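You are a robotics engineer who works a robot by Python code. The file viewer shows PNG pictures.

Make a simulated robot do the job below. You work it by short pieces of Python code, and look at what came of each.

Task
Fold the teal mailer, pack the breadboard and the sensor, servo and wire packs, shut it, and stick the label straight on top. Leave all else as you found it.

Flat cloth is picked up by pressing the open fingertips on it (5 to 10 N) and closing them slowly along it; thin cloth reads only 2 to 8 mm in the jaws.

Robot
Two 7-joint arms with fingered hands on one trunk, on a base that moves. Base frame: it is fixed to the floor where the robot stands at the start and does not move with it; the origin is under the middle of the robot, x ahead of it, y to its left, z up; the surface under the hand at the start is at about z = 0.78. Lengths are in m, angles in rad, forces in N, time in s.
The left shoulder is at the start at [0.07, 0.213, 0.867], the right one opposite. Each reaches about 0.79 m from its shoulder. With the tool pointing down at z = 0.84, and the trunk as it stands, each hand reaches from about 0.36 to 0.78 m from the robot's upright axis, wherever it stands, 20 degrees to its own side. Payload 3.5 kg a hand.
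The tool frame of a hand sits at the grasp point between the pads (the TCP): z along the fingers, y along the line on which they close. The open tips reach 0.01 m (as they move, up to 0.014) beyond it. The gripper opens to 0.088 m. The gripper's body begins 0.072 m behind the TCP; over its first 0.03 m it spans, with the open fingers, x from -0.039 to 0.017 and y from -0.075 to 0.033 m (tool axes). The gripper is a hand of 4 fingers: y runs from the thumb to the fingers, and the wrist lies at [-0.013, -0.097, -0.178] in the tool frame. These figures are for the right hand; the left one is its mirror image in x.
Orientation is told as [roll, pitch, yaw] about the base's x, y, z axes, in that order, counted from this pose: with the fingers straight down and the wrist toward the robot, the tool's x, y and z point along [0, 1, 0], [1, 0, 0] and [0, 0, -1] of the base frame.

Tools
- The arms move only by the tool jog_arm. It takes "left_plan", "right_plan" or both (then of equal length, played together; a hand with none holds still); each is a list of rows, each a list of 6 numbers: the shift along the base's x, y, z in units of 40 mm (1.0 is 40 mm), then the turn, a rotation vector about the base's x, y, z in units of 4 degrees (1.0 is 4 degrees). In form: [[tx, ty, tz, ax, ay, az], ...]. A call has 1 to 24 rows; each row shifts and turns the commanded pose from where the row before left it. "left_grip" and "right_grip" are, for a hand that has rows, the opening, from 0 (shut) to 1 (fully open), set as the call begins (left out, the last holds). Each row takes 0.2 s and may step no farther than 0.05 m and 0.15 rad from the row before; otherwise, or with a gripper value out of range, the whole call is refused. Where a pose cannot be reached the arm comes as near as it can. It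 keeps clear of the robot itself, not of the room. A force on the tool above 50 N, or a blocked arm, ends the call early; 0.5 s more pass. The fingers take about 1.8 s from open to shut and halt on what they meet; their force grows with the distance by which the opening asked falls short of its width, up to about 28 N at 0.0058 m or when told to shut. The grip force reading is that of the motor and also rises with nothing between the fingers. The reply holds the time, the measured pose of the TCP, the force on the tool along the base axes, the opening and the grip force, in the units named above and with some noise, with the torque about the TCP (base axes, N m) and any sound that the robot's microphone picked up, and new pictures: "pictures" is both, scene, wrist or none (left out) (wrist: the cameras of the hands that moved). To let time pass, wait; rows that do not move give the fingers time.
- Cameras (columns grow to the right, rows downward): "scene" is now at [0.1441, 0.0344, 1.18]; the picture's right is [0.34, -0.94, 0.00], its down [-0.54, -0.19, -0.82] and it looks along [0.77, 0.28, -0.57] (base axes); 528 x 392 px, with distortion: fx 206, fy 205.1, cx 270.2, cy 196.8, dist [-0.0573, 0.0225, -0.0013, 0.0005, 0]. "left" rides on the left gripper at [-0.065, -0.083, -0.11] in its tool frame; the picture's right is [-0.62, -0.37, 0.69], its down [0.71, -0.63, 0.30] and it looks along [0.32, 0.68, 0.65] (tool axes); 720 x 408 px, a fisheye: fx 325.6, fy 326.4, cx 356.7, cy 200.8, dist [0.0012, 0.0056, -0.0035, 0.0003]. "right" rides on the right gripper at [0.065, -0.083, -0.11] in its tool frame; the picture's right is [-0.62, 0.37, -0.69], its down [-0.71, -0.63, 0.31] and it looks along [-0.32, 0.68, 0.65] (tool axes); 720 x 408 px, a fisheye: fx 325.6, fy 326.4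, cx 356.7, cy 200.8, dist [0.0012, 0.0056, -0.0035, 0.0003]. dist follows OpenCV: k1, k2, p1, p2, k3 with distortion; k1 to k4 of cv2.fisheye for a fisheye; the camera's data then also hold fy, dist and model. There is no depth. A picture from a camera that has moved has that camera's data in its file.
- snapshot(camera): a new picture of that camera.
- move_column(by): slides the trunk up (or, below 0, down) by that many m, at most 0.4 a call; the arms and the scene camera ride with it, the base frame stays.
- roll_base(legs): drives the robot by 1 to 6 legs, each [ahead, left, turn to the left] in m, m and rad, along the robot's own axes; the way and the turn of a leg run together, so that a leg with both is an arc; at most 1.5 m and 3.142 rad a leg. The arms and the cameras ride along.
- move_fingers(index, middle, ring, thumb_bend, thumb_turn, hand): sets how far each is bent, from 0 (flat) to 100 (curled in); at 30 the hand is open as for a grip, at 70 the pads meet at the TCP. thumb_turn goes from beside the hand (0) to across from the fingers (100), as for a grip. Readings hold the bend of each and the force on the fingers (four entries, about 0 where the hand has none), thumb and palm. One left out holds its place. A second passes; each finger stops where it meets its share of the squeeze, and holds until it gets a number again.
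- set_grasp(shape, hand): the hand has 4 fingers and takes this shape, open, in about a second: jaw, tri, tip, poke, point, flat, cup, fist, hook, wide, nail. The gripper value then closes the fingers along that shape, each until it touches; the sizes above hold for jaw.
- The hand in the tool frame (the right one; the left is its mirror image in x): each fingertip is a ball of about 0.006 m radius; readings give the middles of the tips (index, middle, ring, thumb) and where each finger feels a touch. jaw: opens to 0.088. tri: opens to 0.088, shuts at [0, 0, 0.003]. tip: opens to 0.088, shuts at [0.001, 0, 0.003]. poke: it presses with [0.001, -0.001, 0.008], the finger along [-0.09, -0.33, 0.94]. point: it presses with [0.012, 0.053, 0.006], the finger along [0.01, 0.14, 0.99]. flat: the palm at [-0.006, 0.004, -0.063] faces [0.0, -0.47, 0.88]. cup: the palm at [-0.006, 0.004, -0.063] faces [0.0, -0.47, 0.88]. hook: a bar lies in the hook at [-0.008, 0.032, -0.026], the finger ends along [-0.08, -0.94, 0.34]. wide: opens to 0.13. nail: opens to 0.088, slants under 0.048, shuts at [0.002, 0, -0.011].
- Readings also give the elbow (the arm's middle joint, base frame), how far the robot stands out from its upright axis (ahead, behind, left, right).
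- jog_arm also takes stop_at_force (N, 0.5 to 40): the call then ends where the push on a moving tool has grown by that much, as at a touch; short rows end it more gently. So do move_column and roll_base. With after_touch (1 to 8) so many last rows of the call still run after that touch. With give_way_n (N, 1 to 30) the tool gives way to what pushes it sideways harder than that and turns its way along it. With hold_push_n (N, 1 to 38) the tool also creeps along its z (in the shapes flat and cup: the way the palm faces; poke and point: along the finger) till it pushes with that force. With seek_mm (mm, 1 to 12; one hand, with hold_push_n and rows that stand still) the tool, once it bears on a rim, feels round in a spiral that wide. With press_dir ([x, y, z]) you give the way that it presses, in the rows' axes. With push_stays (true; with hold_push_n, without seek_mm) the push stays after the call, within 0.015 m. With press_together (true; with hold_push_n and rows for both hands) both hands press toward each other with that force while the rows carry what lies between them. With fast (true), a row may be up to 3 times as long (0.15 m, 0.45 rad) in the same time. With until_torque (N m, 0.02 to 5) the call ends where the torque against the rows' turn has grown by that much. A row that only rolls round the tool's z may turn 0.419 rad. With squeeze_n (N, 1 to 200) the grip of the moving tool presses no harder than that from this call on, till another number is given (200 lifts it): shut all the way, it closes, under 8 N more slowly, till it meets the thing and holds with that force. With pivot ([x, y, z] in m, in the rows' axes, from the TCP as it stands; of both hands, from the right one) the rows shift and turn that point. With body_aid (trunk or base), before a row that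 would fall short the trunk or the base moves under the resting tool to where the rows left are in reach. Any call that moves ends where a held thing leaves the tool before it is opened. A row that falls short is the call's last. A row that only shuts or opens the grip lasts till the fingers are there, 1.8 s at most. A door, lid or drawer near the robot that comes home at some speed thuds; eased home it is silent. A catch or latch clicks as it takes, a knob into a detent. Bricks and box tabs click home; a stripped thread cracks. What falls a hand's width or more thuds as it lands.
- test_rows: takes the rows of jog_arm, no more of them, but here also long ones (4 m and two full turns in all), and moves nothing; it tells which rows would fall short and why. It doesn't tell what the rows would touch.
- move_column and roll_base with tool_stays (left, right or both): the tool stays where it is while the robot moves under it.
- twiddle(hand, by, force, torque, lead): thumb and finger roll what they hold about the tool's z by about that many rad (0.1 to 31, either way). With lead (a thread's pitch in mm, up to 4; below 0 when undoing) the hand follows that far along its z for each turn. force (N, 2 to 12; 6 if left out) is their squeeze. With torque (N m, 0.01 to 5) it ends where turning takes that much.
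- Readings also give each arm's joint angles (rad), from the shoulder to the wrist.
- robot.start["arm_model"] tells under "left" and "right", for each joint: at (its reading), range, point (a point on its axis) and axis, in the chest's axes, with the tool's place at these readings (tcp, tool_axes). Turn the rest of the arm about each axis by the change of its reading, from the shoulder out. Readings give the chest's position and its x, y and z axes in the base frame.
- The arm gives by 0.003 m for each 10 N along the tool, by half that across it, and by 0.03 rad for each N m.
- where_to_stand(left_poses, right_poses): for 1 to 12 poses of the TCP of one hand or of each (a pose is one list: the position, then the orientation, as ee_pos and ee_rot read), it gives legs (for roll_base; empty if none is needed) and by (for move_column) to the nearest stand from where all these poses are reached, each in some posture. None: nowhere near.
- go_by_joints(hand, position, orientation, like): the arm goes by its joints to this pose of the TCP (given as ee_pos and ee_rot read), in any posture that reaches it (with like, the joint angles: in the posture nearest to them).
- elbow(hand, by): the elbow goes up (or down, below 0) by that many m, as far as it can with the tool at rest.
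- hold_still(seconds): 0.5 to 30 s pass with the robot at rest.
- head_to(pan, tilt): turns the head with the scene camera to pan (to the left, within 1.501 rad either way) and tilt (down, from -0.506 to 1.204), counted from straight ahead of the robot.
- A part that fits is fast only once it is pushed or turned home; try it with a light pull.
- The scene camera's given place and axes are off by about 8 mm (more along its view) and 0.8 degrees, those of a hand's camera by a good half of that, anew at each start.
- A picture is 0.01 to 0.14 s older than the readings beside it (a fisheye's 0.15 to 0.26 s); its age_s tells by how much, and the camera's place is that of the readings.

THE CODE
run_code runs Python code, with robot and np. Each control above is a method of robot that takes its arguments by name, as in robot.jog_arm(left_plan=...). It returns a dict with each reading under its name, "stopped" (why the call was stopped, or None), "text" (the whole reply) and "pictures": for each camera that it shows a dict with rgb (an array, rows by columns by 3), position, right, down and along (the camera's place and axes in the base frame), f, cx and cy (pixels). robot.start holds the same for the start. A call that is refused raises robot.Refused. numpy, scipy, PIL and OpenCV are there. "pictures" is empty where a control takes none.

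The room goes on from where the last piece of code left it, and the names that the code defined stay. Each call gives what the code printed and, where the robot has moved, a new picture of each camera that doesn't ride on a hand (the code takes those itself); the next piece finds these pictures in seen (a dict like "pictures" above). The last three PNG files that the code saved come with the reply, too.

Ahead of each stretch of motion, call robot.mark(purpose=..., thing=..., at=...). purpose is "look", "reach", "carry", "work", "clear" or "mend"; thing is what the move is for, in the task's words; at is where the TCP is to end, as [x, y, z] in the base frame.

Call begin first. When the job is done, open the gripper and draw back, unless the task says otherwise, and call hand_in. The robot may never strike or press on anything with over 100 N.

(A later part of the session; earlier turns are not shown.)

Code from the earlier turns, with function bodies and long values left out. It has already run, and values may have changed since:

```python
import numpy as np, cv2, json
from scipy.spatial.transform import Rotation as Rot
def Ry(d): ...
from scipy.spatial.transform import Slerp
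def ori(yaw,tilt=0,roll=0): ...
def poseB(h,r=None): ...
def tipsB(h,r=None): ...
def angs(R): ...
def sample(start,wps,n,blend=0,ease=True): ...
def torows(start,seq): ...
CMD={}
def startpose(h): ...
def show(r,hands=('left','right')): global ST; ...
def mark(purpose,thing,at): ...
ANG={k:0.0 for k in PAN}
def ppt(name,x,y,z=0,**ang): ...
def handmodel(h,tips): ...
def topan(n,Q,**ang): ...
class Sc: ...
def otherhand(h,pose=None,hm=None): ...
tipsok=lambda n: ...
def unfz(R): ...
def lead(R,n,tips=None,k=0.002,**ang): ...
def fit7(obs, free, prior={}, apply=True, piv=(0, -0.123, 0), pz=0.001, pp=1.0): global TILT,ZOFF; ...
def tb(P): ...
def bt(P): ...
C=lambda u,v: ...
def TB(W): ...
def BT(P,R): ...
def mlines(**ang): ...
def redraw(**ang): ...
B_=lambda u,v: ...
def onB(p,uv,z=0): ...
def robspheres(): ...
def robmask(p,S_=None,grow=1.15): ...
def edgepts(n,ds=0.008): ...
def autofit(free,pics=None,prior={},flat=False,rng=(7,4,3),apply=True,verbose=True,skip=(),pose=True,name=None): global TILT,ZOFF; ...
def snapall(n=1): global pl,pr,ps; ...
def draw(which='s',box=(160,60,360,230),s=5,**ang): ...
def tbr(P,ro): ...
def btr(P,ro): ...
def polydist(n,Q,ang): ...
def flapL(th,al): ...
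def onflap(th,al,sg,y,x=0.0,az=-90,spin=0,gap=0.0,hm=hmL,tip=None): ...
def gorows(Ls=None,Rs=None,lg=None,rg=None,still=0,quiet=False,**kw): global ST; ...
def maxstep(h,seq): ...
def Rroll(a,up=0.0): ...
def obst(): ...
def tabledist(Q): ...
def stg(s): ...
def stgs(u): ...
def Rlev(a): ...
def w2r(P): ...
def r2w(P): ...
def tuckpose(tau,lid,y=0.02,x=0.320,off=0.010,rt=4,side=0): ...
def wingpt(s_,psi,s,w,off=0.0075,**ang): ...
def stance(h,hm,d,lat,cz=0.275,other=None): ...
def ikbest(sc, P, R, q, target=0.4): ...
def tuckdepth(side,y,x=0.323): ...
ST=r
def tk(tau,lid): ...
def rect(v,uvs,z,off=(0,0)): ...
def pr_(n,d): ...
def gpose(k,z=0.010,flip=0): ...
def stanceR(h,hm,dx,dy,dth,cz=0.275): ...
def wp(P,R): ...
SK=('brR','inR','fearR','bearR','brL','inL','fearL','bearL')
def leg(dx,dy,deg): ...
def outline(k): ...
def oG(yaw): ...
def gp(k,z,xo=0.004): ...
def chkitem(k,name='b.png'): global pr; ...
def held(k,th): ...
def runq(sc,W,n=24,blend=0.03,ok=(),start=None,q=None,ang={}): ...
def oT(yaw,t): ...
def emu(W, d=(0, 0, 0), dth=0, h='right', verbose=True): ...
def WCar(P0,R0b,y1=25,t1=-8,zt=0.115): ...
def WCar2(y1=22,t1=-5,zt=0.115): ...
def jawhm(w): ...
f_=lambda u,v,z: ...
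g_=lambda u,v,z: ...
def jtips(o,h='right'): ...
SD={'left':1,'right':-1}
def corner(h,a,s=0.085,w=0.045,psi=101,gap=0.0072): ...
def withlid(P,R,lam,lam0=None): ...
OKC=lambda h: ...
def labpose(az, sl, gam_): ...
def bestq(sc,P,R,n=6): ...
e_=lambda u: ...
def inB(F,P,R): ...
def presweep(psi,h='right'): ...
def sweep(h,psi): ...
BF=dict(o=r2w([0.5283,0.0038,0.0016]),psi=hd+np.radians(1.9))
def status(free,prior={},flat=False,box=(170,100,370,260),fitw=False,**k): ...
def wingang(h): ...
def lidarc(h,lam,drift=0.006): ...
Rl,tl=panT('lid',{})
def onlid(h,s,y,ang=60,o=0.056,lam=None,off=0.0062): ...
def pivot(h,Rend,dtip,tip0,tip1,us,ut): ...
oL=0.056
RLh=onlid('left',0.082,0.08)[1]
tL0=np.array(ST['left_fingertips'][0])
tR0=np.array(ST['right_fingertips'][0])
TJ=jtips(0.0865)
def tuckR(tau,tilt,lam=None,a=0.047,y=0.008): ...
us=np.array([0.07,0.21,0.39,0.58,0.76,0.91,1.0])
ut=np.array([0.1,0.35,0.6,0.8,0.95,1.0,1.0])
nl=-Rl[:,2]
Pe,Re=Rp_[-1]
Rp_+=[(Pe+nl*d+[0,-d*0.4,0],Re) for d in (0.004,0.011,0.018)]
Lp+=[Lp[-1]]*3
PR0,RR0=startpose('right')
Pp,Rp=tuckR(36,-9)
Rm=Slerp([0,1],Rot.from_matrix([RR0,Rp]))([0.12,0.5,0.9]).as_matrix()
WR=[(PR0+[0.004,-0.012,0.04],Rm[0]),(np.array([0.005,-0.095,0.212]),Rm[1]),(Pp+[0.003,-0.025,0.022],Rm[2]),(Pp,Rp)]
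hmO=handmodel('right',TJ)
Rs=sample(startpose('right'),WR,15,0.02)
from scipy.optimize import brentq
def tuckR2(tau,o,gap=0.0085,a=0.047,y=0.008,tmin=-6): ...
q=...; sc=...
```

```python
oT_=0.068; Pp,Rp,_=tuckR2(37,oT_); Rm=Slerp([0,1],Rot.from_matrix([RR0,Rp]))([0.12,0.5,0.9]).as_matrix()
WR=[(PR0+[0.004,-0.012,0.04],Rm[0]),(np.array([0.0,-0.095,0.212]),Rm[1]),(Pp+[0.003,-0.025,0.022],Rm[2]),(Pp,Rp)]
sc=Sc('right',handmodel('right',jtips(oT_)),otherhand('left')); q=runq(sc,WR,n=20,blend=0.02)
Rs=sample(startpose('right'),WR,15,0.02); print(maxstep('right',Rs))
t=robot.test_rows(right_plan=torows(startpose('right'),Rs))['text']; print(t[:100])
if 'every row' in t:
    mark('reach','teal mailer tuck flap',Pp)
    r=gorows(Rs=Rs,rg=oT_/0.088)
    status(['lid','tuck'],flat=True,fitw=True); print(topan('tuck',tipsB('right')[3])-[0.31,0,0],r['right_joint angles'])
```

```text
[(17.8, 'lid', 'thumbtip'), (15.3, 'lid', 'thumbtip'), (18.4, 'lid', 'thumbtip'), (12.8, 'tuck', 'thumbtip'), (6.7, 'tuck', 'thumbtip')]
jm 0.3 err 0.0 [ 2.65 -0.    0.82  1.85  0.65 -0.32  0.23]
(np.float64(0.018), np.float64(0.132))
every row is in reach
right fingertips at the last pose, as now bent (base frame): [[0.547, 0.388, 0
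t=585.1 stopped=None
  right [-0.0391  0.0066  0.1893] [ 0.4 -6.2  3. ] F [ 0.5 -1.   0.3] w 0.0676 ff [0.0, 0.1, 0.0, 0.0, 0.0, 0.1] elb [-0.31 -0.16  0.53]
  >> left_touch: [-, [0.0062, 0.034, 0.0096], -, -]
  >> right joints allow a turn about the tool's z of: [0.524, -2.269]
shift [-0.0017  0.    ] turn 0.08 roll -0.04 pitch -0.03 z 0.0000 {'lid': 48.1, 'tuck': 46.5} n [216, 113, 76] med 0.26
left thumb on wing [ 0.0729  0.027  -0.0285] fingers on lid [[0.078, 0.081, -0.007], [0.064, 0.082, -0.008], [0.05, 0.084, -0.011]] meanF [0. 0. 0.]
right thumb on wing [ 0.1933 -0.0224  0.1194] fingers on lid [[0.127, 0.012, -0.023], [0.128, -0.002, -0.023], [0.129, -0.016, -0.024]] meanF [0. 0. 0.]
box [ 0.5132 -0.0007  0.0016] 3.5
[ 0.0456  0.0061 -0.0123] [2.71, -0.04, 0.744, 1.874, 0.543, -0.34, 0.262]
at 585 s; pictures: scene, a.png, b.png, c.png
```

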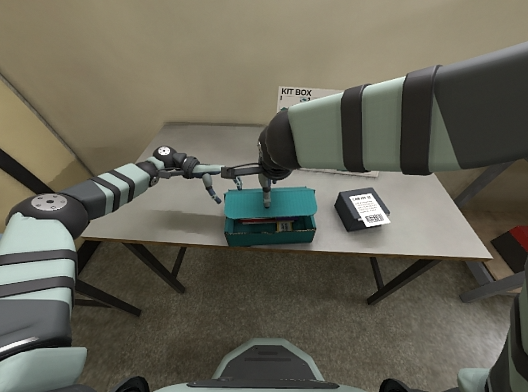

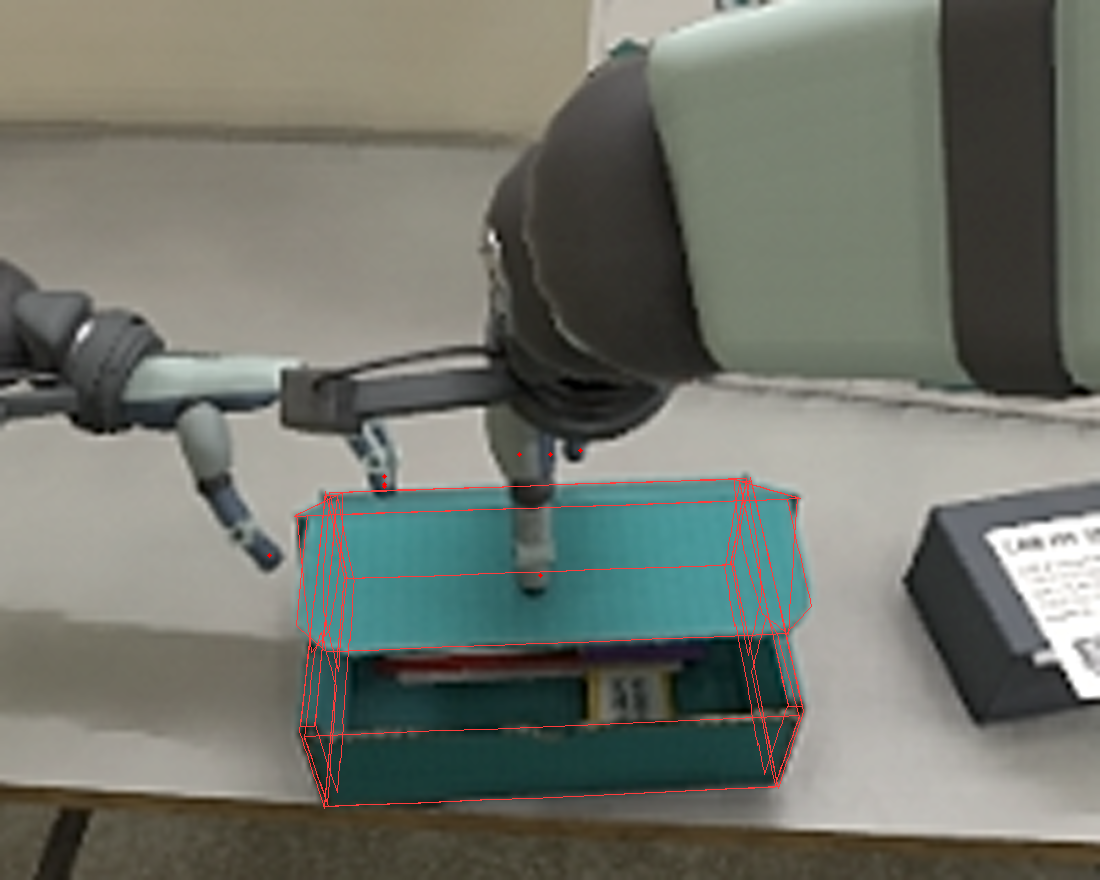

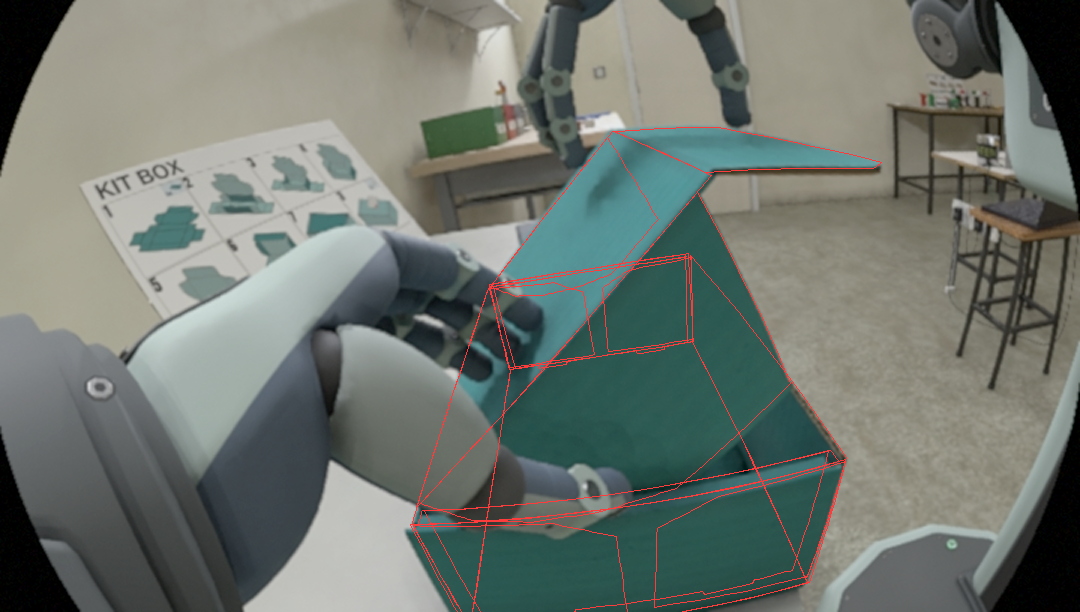

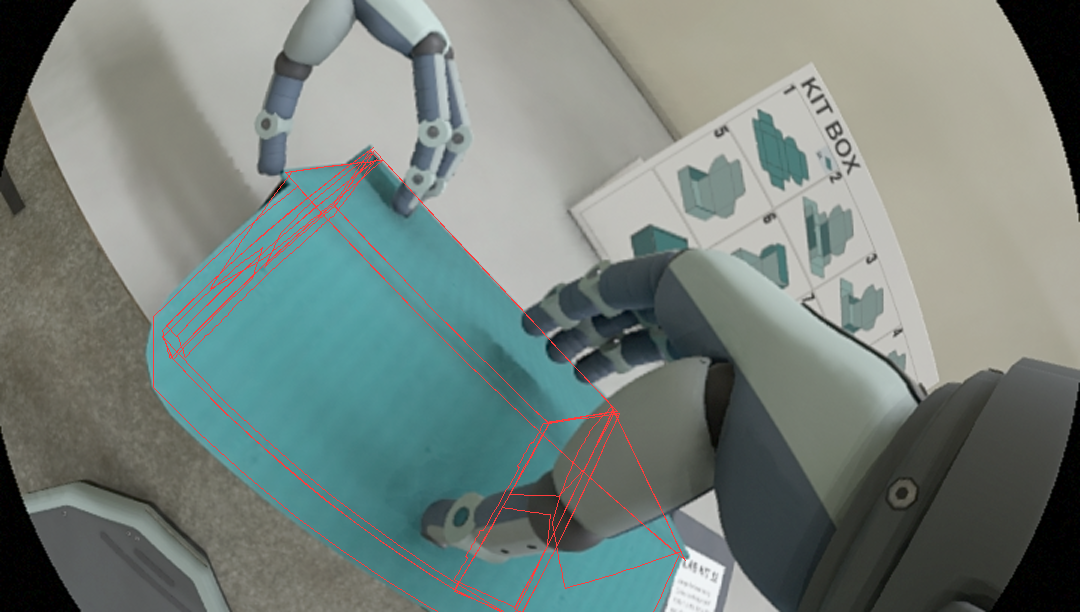

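```python
aT=lambda tau:0.052-0.006*np.clip((tau-55)/51,0,1)
Rs=[tuckR2(t,oT_,a=aT(t))[:2] for t in (41,45,50,56,63,70,77,83,86)]; print(maxstep('right',Rs))
mark('work','teal mailer tuck flap',tuckR2(106,oT_)[0])
BF1=dict(BF); A1=dict(ANG)
r=gorows(Rs=Rs,still=2,stop_at_force=8); show(r)
ANG['tuck']=84
status(['lid','tuck'],flat=True,fitw=True,rng=(10,5,3)); print(topan('tuck',tipsB('right')[3])-[0.31,0,0])
```

```text
(np.float64(0.006), np.float64(0.049))
t=587.9 stopped=None
  right [-0.0318  0.0073  0.1579] [0.4 1.9 2.9] F [-1.7  0.9  2.1] w 0.0668 ff [1.0, 0.8, 0.5, 0.1, 3.2, 0.0] elb [-0.3  -0.15  0.53]
  >> left_touch: [-, [0.007, 0.0341, 0.0103], -, -]
  >> right_touch: [[0.0048, 0.0342, 0.0063], [-0.01, 0.0344, 0.0076], [-0.0231, 0.0335, 0.004], [-0.0003, -0.0383, 0.0059]]
  >> right joints allow a turn about the tool's z of: [0.524, -3.84]
t=587.9 stopped=None
  left [0.0207 0.1126 0.1219] [-68.7  21.6 -45.9] F [0.4 0.1 1. ] w 0.0561 ff [0.0, 0.6, 0.1, 0.1, 0.0, 0.1] elb [-0.17  0.37  0.27]
  right [-0.0318  0.0073  0.1579] [0.4 1.9 2.9] F [-1.7  0.9  2.1] w 0.0668 ff [1.0, 0.8, 0.5, 0.1, 3.2, 0.0] elb [-0.3  -0.15  0.53]
  >> left_touch: [-, [0.007, 0.0341, 0.0103], -, -]
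  >> right_touch: [[0.0048, 0.0342, 0.0063], [-0.01, 0.0344, 0.0076], [-0.0231, 0.0335, 0.004], [-0.0003, -0.0383, 0.0059]]
  >> right joints allow a turn about the tool's z of: [0.524, -3.84]
shift [0.0023 0.0006] turn 0.45 roll -0.14 pitch -0.03 z -0.0000 {'lid': 49.1, 'tuck': 81.9} n [124, 131, 138] med 0.29
left thumb on wing [ 0.0746  0.0266 -0.0276] fingers on lid [[0.079, 0.08, -0.007], [0.067, 0.08, -0.007], [0.052, 0.082, -0.01]] meanF [0.71 0.29 0.41]
right thumb on wing [ 0.1671 -0.0452  0.1205] fingers on lid [[0.109, 0.012, -0.008], [0.108, -0.002, -0.008], [0.113, -0.017, -0.007]] meanF [-1.89 -0.44  1.67]
box [0.5155 0.0001 0.0016] 3.9
[ 0.0491  0.007  -0.007 ]
at 588 s; pictures: scene, a.png, b.png, c.png
```

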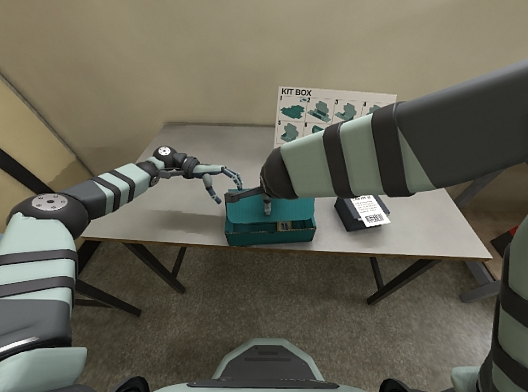

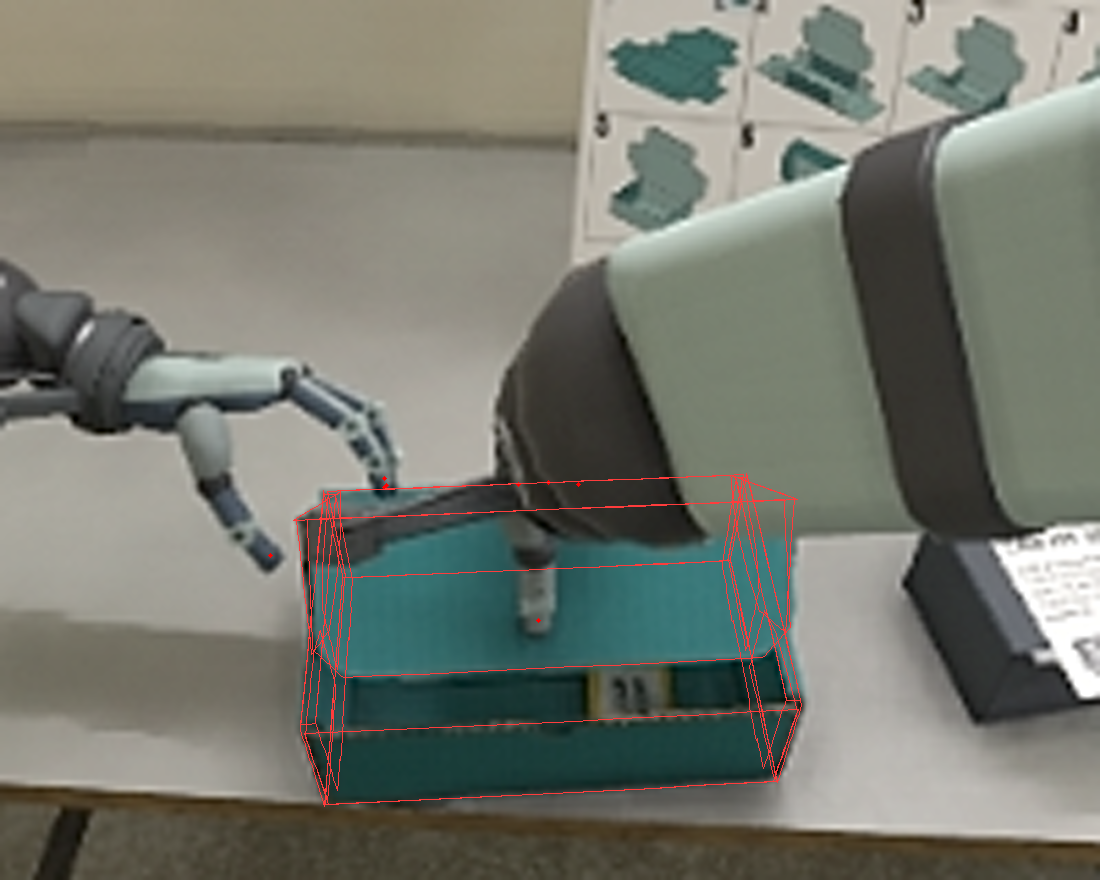

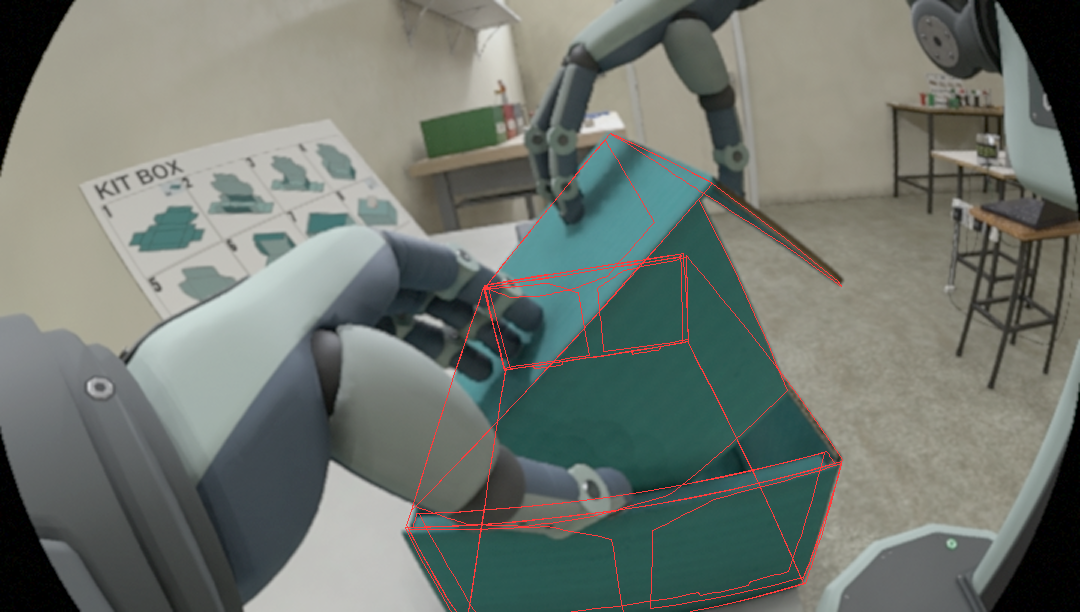

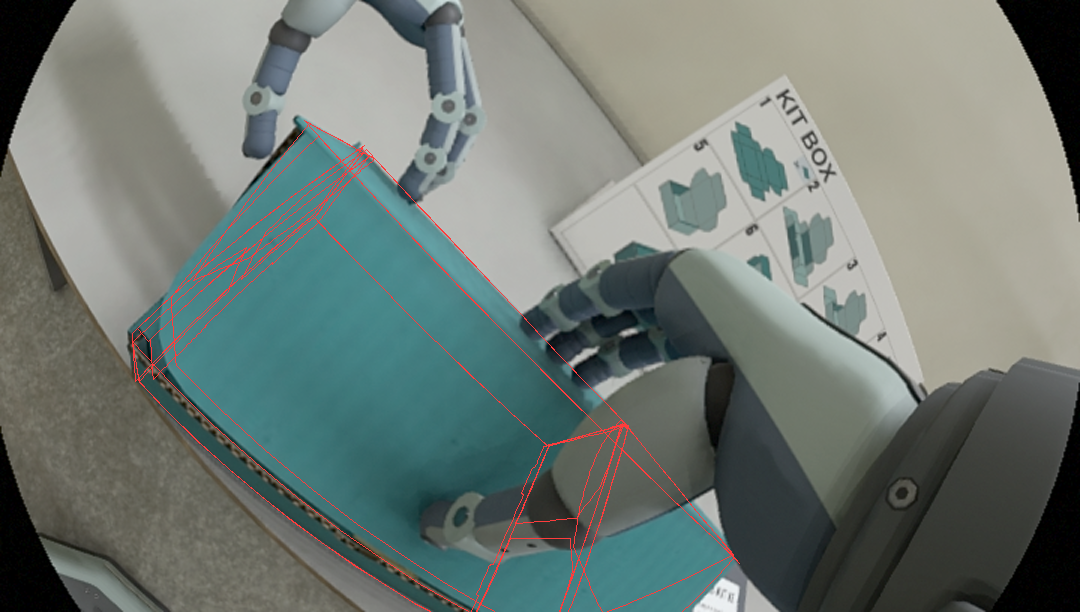

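```python
CMD.pop('right',None); P0,R0b=poseB('right'); T0=np.array(ST['right_fingertips']); Xf=P0+R0b@T0[:2].mean(0); Xt0=P0+R0b@T0[3]
print(Xf,Xt0,np.linalg.norm((Xf-Xt0)[[0,2]]),T0)
def tk(tau,a):
    Xt=ppt('tuck',0.31+a,0.007,-0.007,tuck=tau); d=np.linalg.norm((Xf-Xt)[[0,2]]); o=d-np.linalg.norm((Xf-Xt0)[[0,2]])+0.0668
    an=lambda v:np.degrees(np.arctan2(v[2],v[0])); R=Ry(-(an(Xf-Xt)-an(Xf-Xt0)))@R0b
    tip=T0[:2].mean(0)+[0,(o-0.0668)/2,0]; return Xf-R@tip,R,o
for tau in (82,90,100,107): P,R,o=tk(tau,0.0491-0.002*(tau-82)/25); print(tau,P.round(4),angs(R),round(o,4))
Rs=[tk(t,0.0491-0.002*(t-82)/25)[:2] for t in (87,92,97,102,106,108)]; oE=tk(108,0.047)[2]
r=gorows(Rs=Rs,rg=float(oE/0.088),squeeze_n=8,still=3); show(r); print(r['right_fingertips'],r['right_finger_force'])
ANG['tuck']=104
status(['lid','tuck'],flat=True,fitw=True,rng=(10,5,3)); print(topan('tuck',tipsB('right')[3])-[0.31,0,0])
```

```text
[0.005  0.0052 0.156 ] [-0.0759  0.007   0.1538] 0.08089838389058912 [[ 0.0053  0.0384  0.0031]
 [-0.009   0.0396  0.003 ]
 [-0.0232  0.0351 -0.0005]
 [-0.0001 -0.0419  0.0027]]
82 [-0.0341  0.0069  0.1578] [-0.1  2.   2.9] 0.0667
90 [-0.032   0.0069  0.1554] [-0.1  5.9  2.9] 0.0625
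100 [-0.029   0.0069  0.1528] [-0.1 10.7  2.9] 0.0569
107 [-0.0268  0.0069  0.1514] [-0.1 14.   2.9] 0.0527
t=590.3 stopped=None
  right [-0.0275  0.0077  0.1512] [ 0.  14.7  2.7] F [-1.2 -0.9  2.1] w 0.0549 ff [1.0, 1.0, 0.4, 0.0, 3.8, 0.1] elb [-0.3  -0.13  0.52]
  >> left_touch: [-, [0.0111, 0.0341, 0.0101], -, -]
  >> right_touch: [[0.0051, 0.0276, 0.0064], [-0.0104, 0.0296, 0.0057], [-0.023, 0.0277, 0.0028], [-0.0017, -0.0316, 0.0065]]
  >> right joints allow a turn about the tool's z of: [0.349, -3.316]
t=590.3 stopped=None
  left [0.0195 0.1117 0.1224] [-69.   21.8 -45.8] F [ 1.6 -0.8  2.5] w 0.0559 ff [0.0, 2.6, 0.0, 0.0, 0.0, 0.1] elb [-0.16  0.38  0.27]
  right [-0.0275  0.0077  0.1512] [ 0.  14.7  2.7] F [-1.2 -0.9  2.1] w 0.0549 ff [1.0, 1.0, 0.4, 0.0, 3.8, 0.1] elb [-0.3  -0.13  0.52]
  >> left_touch: [-, [0.0111, 0.0341, 0.0101], -, -]
  >> right_touch: [[0.0051, 0.0276, 0.0064], [-0.0104, 0.0296, 0.0057], [-0.023, 0.0277, 0.0028], [-0.0017, -0.0316, 0.0065]]
  >> right joints allow a turn about the tool's z of: [0.349, -3.316]
[[0.0052, 0.0323, 0.0028], [-0.0095, 0.0337, 0.0032], [-0.0232, 0.0322, -0.0002], [-0.0015, -0.0351, 0.0039]] 5.6
shift [ 0.0052 -0.0001] turn 1.36 roll 0.01 pitch -0.01 z -0.0001 {'lid': 50.1, 'tuck': 100.7} n [93, 126, 78] med 0.33
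left thumb on wing [ 0.0762  0.0267 -0.0277] fingers on lid [[0.081, 0.08, -0.007], [0.069, 0.08, -0.006], [0.054, 0.082, -0.009]] meanF [1.7  0.08 2.03]
right thumb on wing [ 0.1498 -0.0473  0.1219] fingers on lid [[0.113, 0.013, -0.007], [0.111, -0.002, -0.007], [0.115, -0.015, -0.007]] meanF [-2.53 -1.28  2.03]
box [0.5206 0.0004 0.0016] 5.3
[ 0.0492  0.008  -0.006 ]
at 590 s; pictures: scene, a.png, b.png, c.png
```

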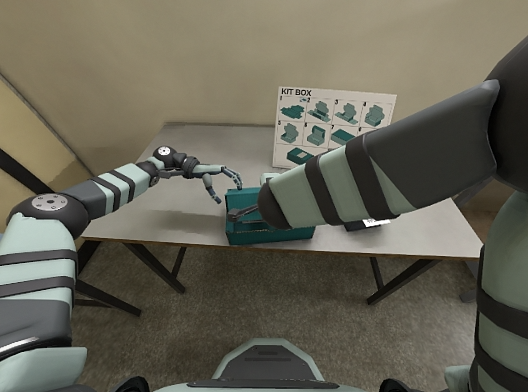

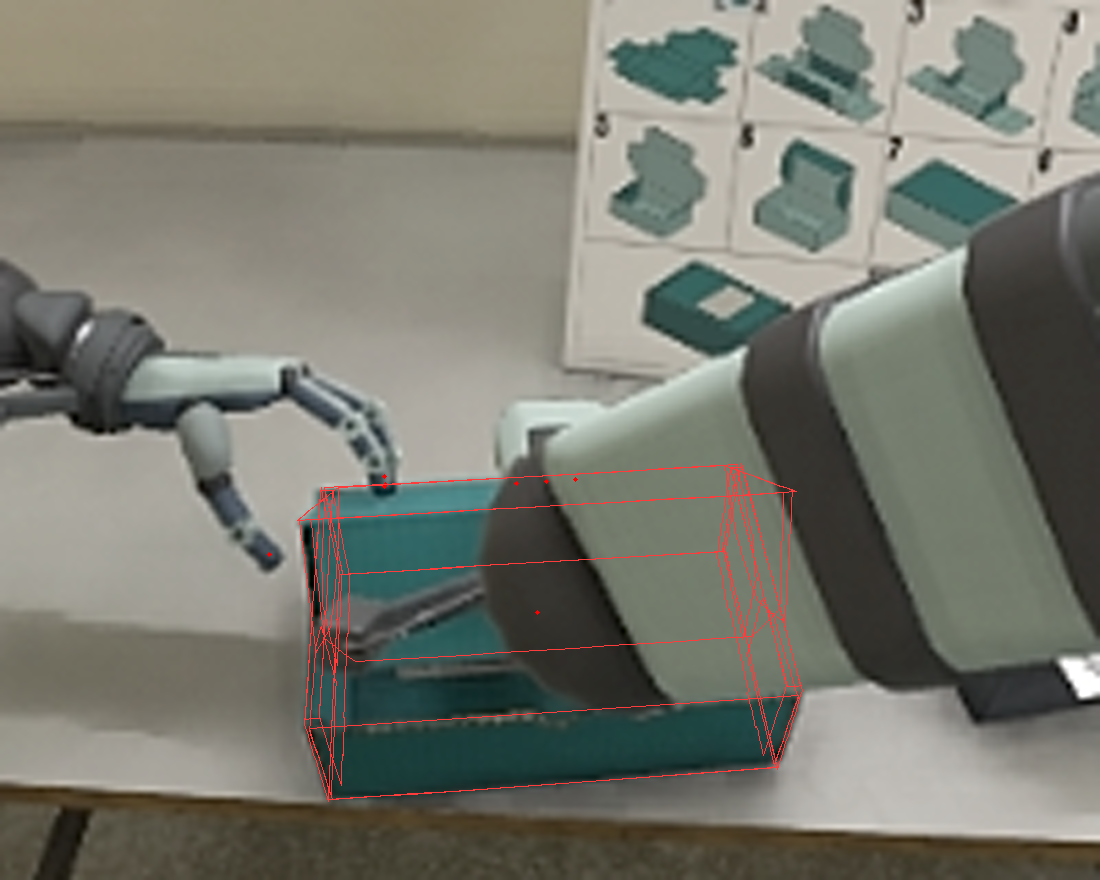

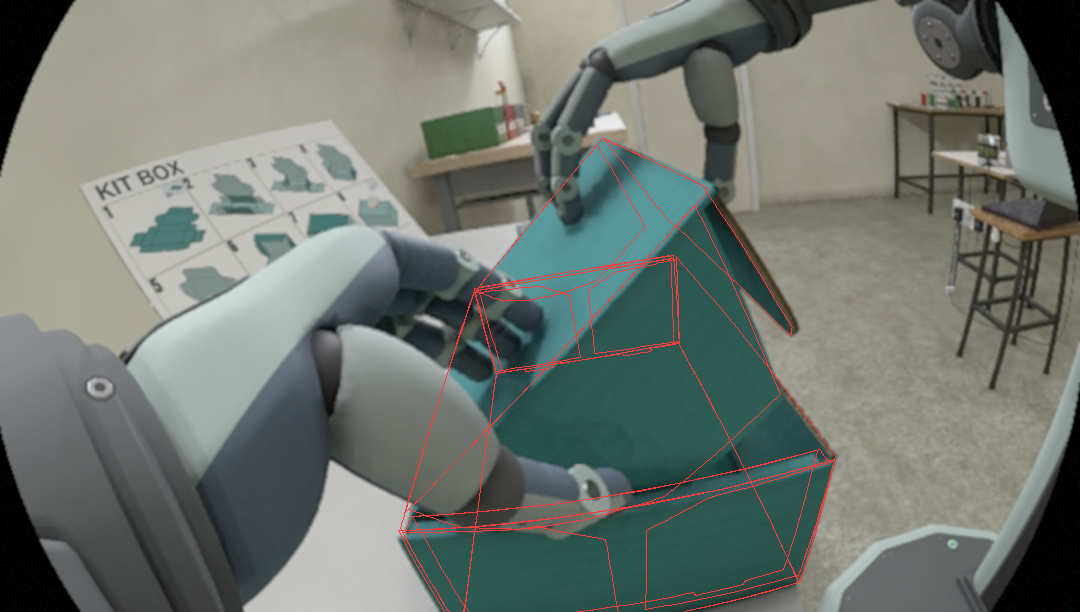

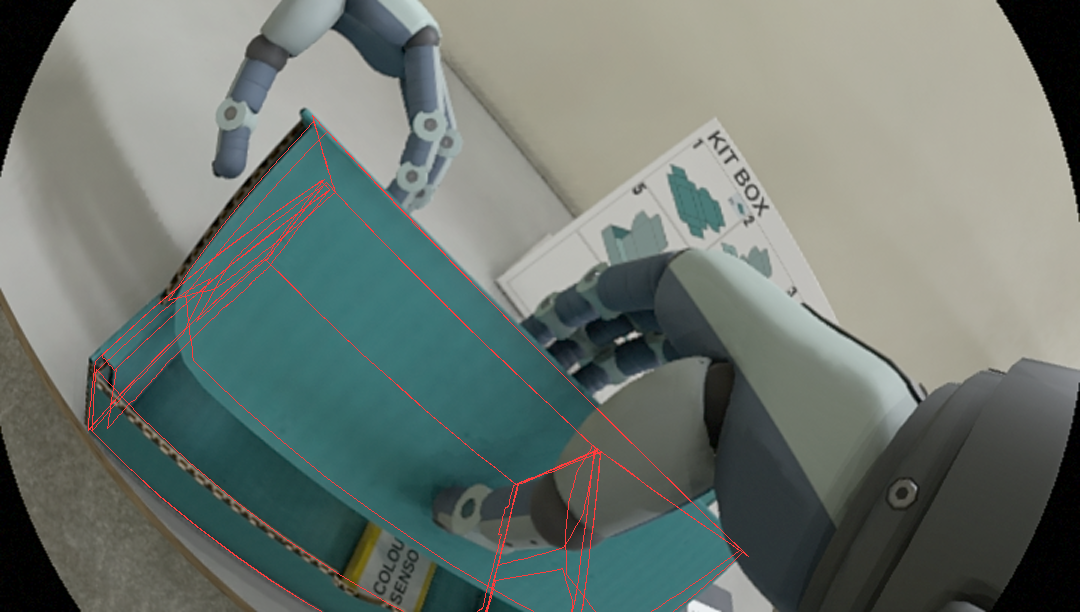

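```python
CMD.clear(); HA={h:startpose(h) for h in SD}; lam0=ANG['lid']; P0,R0b=HA['right']; T0=np.array(r['right_fingertips']); Xf=P0+R0b@T0[:2].mean(0)
def rarc(lam,u):
    R=Ry(-4*u)@R0b; P=Xf+[-0.002*u,0,0]-R@(T0[:2].mean(0)+[0,-0.0027*u,0]); return withlid(P,R,lam,lam0)
LS=lam0+np.array([0.5,1.5,3,4.7,6.4,7.8,8.6]); US=[0.15,0.4,0.65,0.85,1,1,1]
Rs=[rarc(l,u) for l,u in zip(LS,US)]; Ls=[lidarc('left',l,0) for l in LS]
r=gorows(Ls,Rs,rg=0.046/0.088,squeeze_n=9,still=2); print(r['right_fingertips'],r['right_finger_force'])
ANG.update(tuck=105,lid=LS[-1])
status(['back','lid','tuck'],prior={'back':(89,2)},flat=True,fitw=True); print(topan('tuck',tipsB('right')[3])-[0.31,0,0],'tip',ppt('tuck',0.381,0).round(4))
```

```text
t=592.2 stopped=None
  left [0.0117 0.1123 0.1123] [-74.2  24.6 -36.9] F [ 0.1 -1.   2.7] w 0.0555 ff [0.1, 2.0, 0.0, 0.0, 0.1, 0.1] elb [-0.17  0.39  0.29]
  right [-0.04    0.0084  0.1334] [-1.7 27.3  3.2] F [-0.6 -0.3  1.5] w 0.05 ff [2.0, 1.7, 0.3, 0.0, 4.0, 0.0] elb [-0.28 -0.1   0.49]
  >> left_touch: [-, [0.0126, 0.0338, 0.0103], -, -]
  >> right_touch: [[0.0048, 0.0258, 0.006], [-0.0096, 0.0265, 0.006], -, [-0.0006, -0.0291, 0.0053]]
  >> left joints allow a turn about the tool's z of: [0.175, -3.316]
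  >> right joints allow a turn about the tool's z of: [0.0, -0.349]
[[0.0049, 0.0297, 0.0033], [-0.009, 0.0315, 0.0038], [-0.0229, 0.0301, 0.0003], [-0.001, -0.0327, 0.003]] 4.9
shift [0.0015 0.0005] turn 0.55 roll -0.03 pitch -0.01 z -0.0010 {'back': 91.2, 'lid': 56.3, 'tuck': 108.7} n [58, 114, 65] med 0.18
left thumb on wing [ 0.0735  0.0243 -0.028 ] fingers on lid [[0.08, 0.08, -0.008], [0.067, 0.08, -0.008], [0.052, 0.081, -0.011]] meanF [ 1.34 -0.32  2.3 ]
right thumb on wing [ 0.1443 -0.0439  0.1223] fingers on lid [[0.113, 0.012, -0.008], [0.111, -0.002, -0.009], [0.115, -0.016, -0.009]] meanF [-1.53 -0.39  2.46]
box [0.5221 0.001  0.0016] 5.8
[ 0.0474  0.0086 -0.0063] tip [-0.0686  0.      0.0912]
at 592 s; pictures: scene, a.png, b.png, c.png
```

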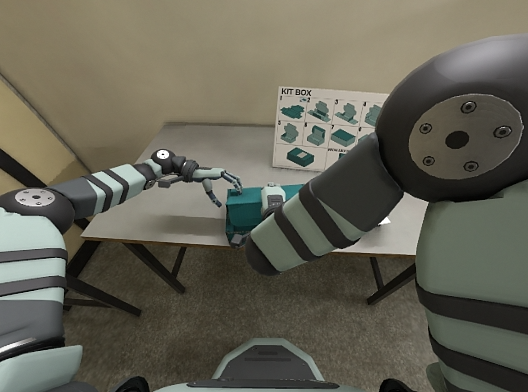

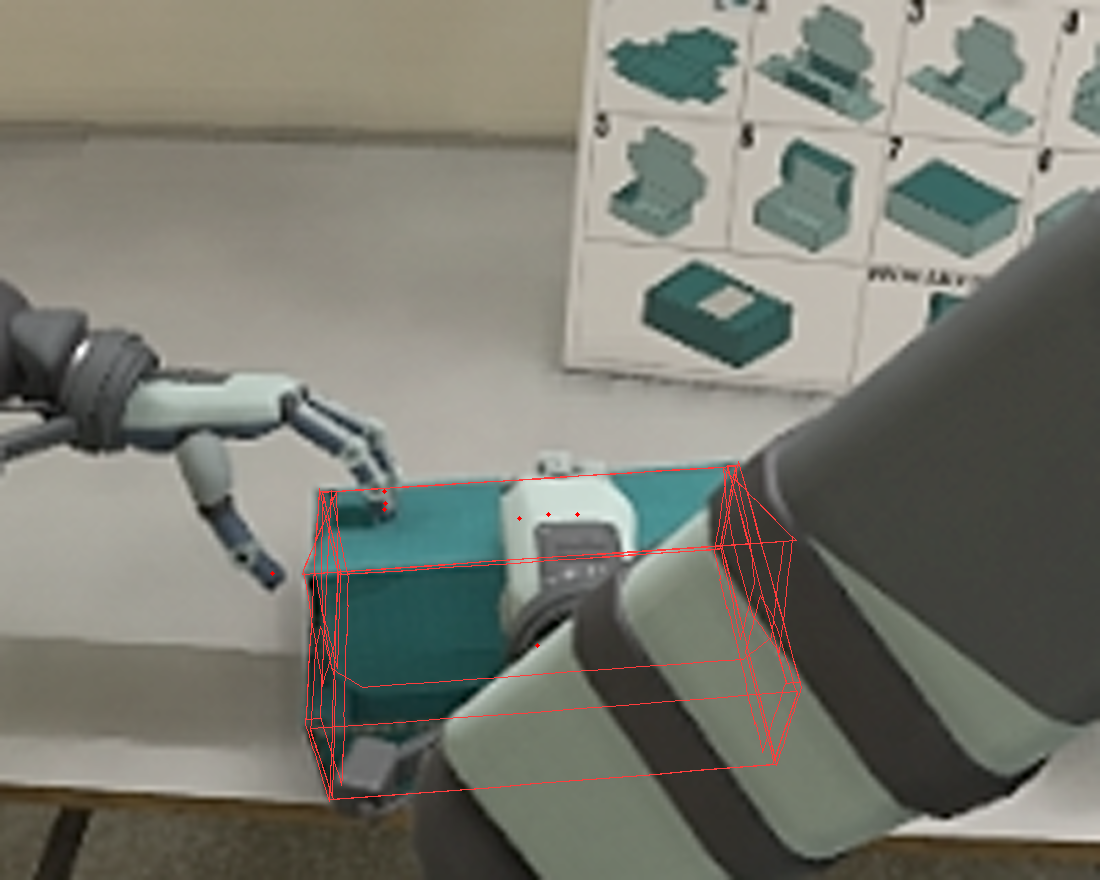

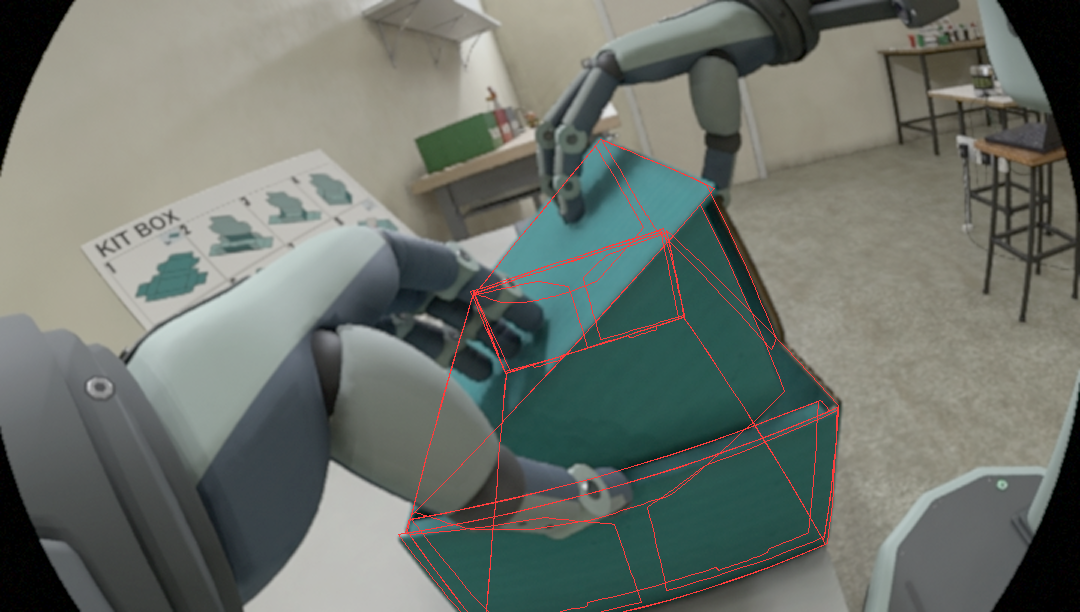

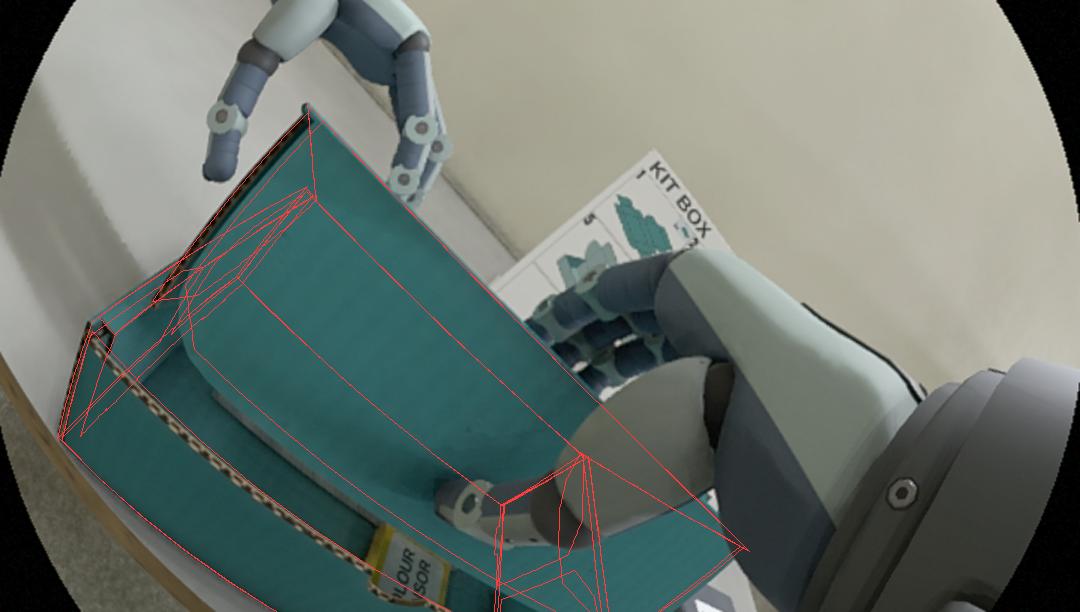

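```python
HA={h:startpose(h) for h in SD}; lam0=ANG['lid']
LS=lam0+np.array([0.7,2.2,4.0,5.8,7.4,8.6,9.2])
Rs=[lidarc('right',l,0) for l in LS]; Ls=[lidarc('left',l,0) for l in LS]
t=robot.test_rows(left_plan=torows(startpose('left'),Ls),right_plan=torows(startpose('right'),Rs))['text']; print(t[:400]); print(ST['right_joint angles'],ST['right_elbow'])
if 'every row' in t:
    mark('work','teal mailer lid',Rs[-1][0])
    r=gorows(Ls,Rs,still=2,stop_at_force=6); ANG.update(lid=LS[-1])
    status(['back','lid','tuck'],prior={'back':(90,2)},flat=True,fitw=True); print(topan('tuck',tipsB('right')[3])-[0.31,0,0],'tip',ppt('tuck',0.381,0).round(4))
```

```text
every row is in reach
left fingertips at the last pose, as now bent (base frame): [[0.543, 0.456, 0.899], [0.555, 0.461, 0.893], [0.567, 0.467, 0.889], [0.515, 0.511, 0.866]]
right fingertips at the last pose, as now bent (base frame): [[0.541, 0.385, 0.91], [0.547, 0.372, 0.909], [0.549, 0.358, 0.911], [0.495, 0.363, 0.872]]
[2.517, -0.248, 0.859, 2.229, 1.04, 0.607, 0.81] [0.3369, 0.1918, 1.2704]
t=594.9 stopped=None
  left [0.0058 0.1113 0.1041] [-78.6  26.6 -26.9] F [1.2 1.8 4.8] w 0.0554 ff [0.1, 5.2, 0.0, 0.0, 0.1, 0.0] elb [-0.17  0.39  0.32]
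  right [-0.0477  0.0076  0.1177] [-2.4 33.5  3.7] F [-2.1 -0.7  0.1] w 0.0452 ff [1.4, 0.9, 0.1, 0.0, 4.0, 0.0] elb [-0.25 -0.08  0.45]
  >> left_touch: [-, [0.0081, 0.034, 0.0102], -, -]
  >> right_touch: [[0.0041, 0.0246, 0.0065], [-0.0101, 0.0234, 0.0053], -, [-0.0012, -0.0271, 0.005]]
  >> left joints allow a turn about the tool's z of: [0.349, -3.665]
  >> right joints allow a turn about the tool's z of: [0.0, -0.175]
shift [-0.0008  0.0004] turn -0.09 roll -0.01 pitch -0.00 z -0.0001 {'back': 91.6, 'lid': 63.5, 'tuck': 112.8} n [67, 117, 60] med 0.18
left thumb on wing [ 0.0734  0.0245 -0.0272] fingers on lid [[0.08, 0.079, -0.008], [0.067, 0.079, -0.008], [0.052, 0.081, -0.012]] meanF [1.7  1.47 4.8 ]
right thumb on wing [ 0.1432 -0.0403  0.1211] fingers on lid [[0.111, 0.01, -0.006], [0.111, -0.004, -0.007], [0.114, -0.017, -0.007]] meanF [-2.46 -0.03  0.26]
box [0.5213 0.0013 0.0016] 5.7
[ 0.043   0.0074 -0.0074] tip [-0.0646  0.      0.0713]
at 595 s; pictures: scene, a.png, b.png, c.png
```

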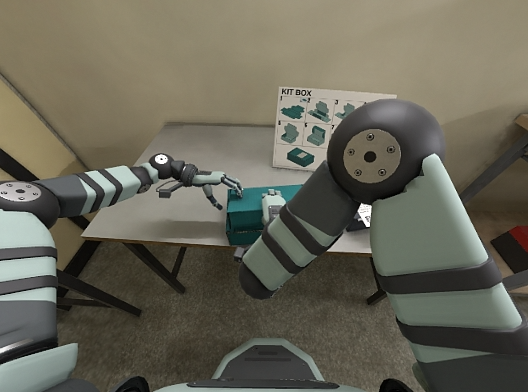

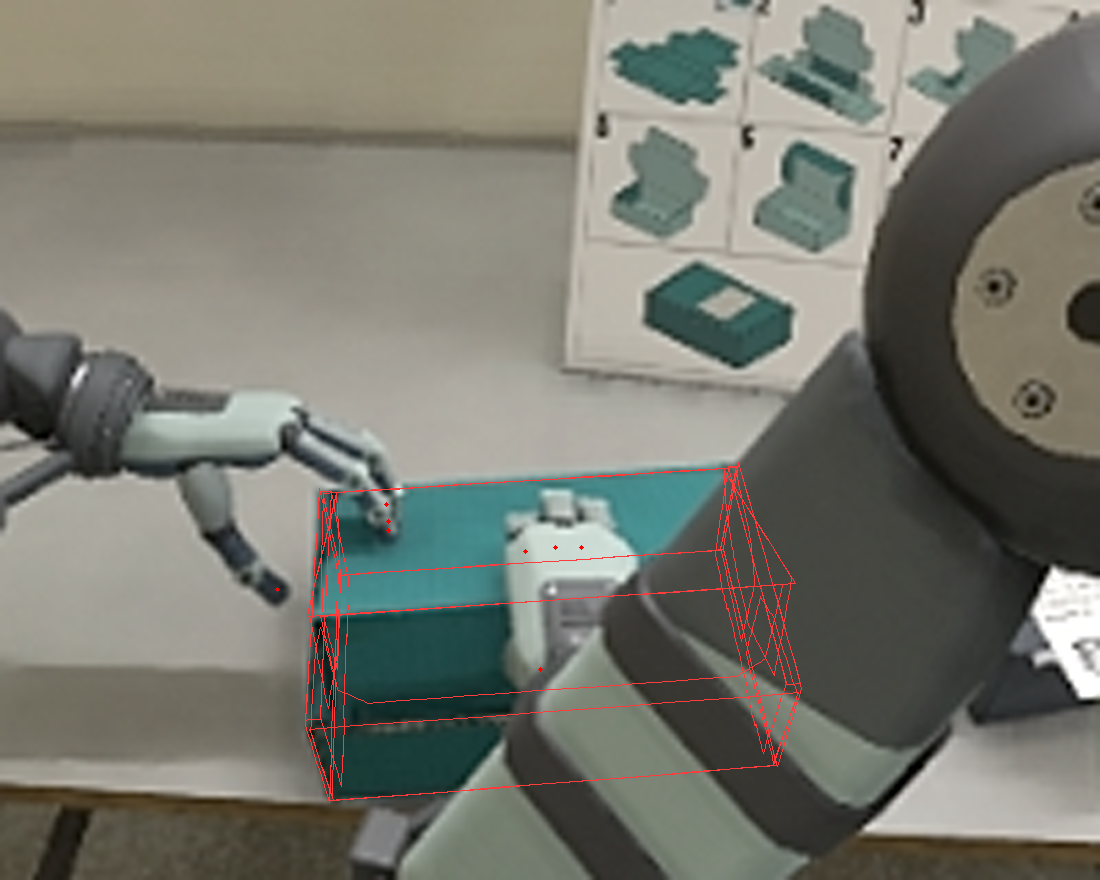

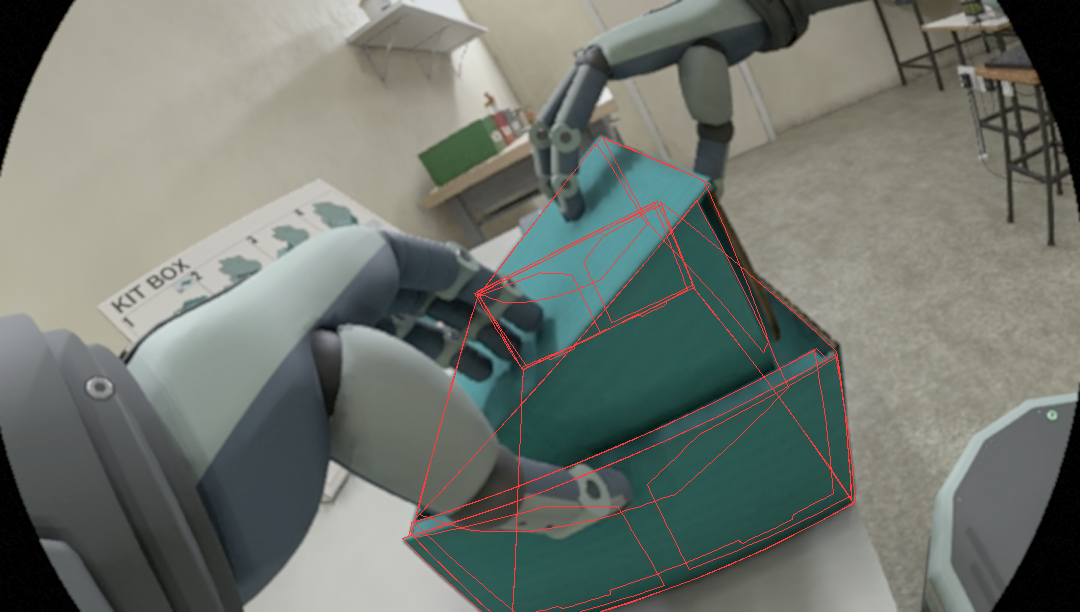

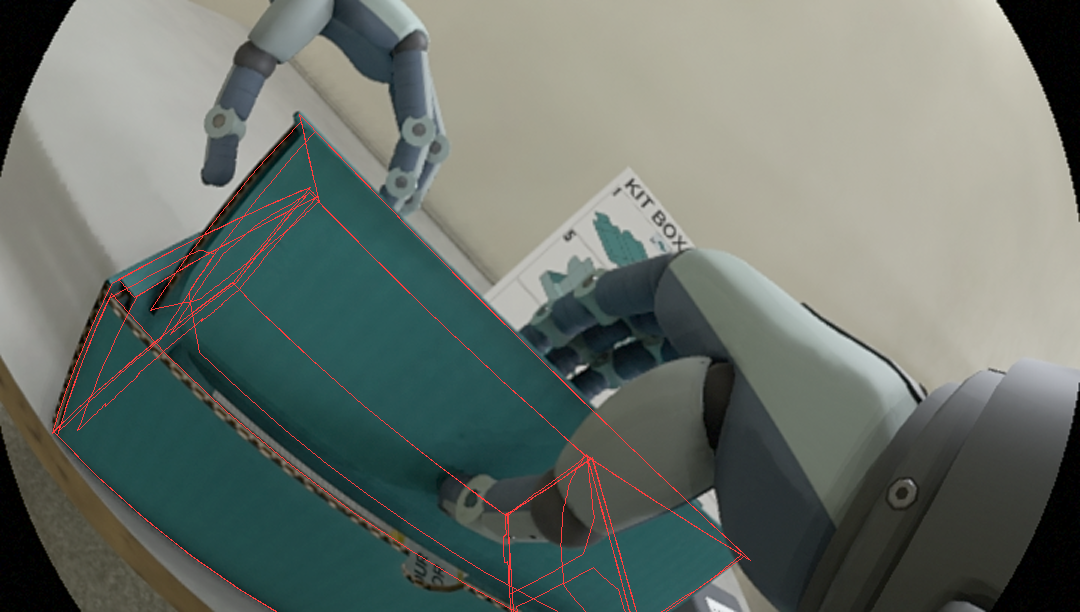

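```python
CMD.pop('right',None); HA={h:startpose(h) for h in SD}; lam0=ANG['lid']
LS=lam0+np.array([1.2,2.8,4.0])
Rs=[(lidarc('right',l,0)[0]+[-0.0005*(l-lam0),0,0],HA['right'][1]) for l in LS]; Ls=[lidarc('left',l,0) for l in LS]
r=gorows(Ls,Rs,stop_at_force=6); ANG.update(lid=LS[-1]); print(tipsB('right').round(4))
snapall(2); autofit(['lid'],skip=SK+('tuck',),flat=True); print('tip',ppt('tuck',0.381,0).round(4)); draw('lr')
```

```text
t=595.8 stopped=None
  left [0.0083 0.1109 0.1006] [-80.3  27.6 -23.4] F [1.9 1.1 6.3] w 0.0563 ff [0.3, 5.5, 0.0, 0.0, 0.1, 0.1] elb [-0.17  0.4   0.32]
  right [-0.0473  0.0078  0.117 ] [-2.4 33.5  3.7] F [-3.3  0.2  0.3] w 0.046 ff [1.1, 0.8, 0.0, 0.0, 4.1, 0.1] elb [-0.25 -0.08  0.45]
  >> left_touch: [[-0.0061, 0.0325, 0.0079], [0.0057, 0.0348, 0.01], -, -]
  >> right_touch: [[0.0048, 0.0232, 0.0058], [-0.0101, 0.0237, 0.0057], -, [-0.0008, -0.0279, 0.0064]]
  >> right hand out of reach, approached as far as the arm can: row 2 (row 2: the arm would meet the robot's body; short by 0.004 m and 0.0 rad)
  >> left joints allow a turn about the tool's z of: [0.349, -3.665]
  >> right joints allow a turn about the tool's z of: [0.0, -0.175]
[[-0.0226  0.0114  0.1296]
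 [-0.022  -0.0019  0.1296]
 [-0.0239 -0.016   0.1315]
 [-0.0728  0.0087  0.0969]]
shift [0.0013 0.001 ] turn 0.25 roll -0.02 pitch -0.00 z -0.0018 {'lid': 63.8} n [61, 95, 51] med 0.26
tip [-0.0646  0.      0.0705]
at 596 s; pictures: scene, b.png, c.png
```

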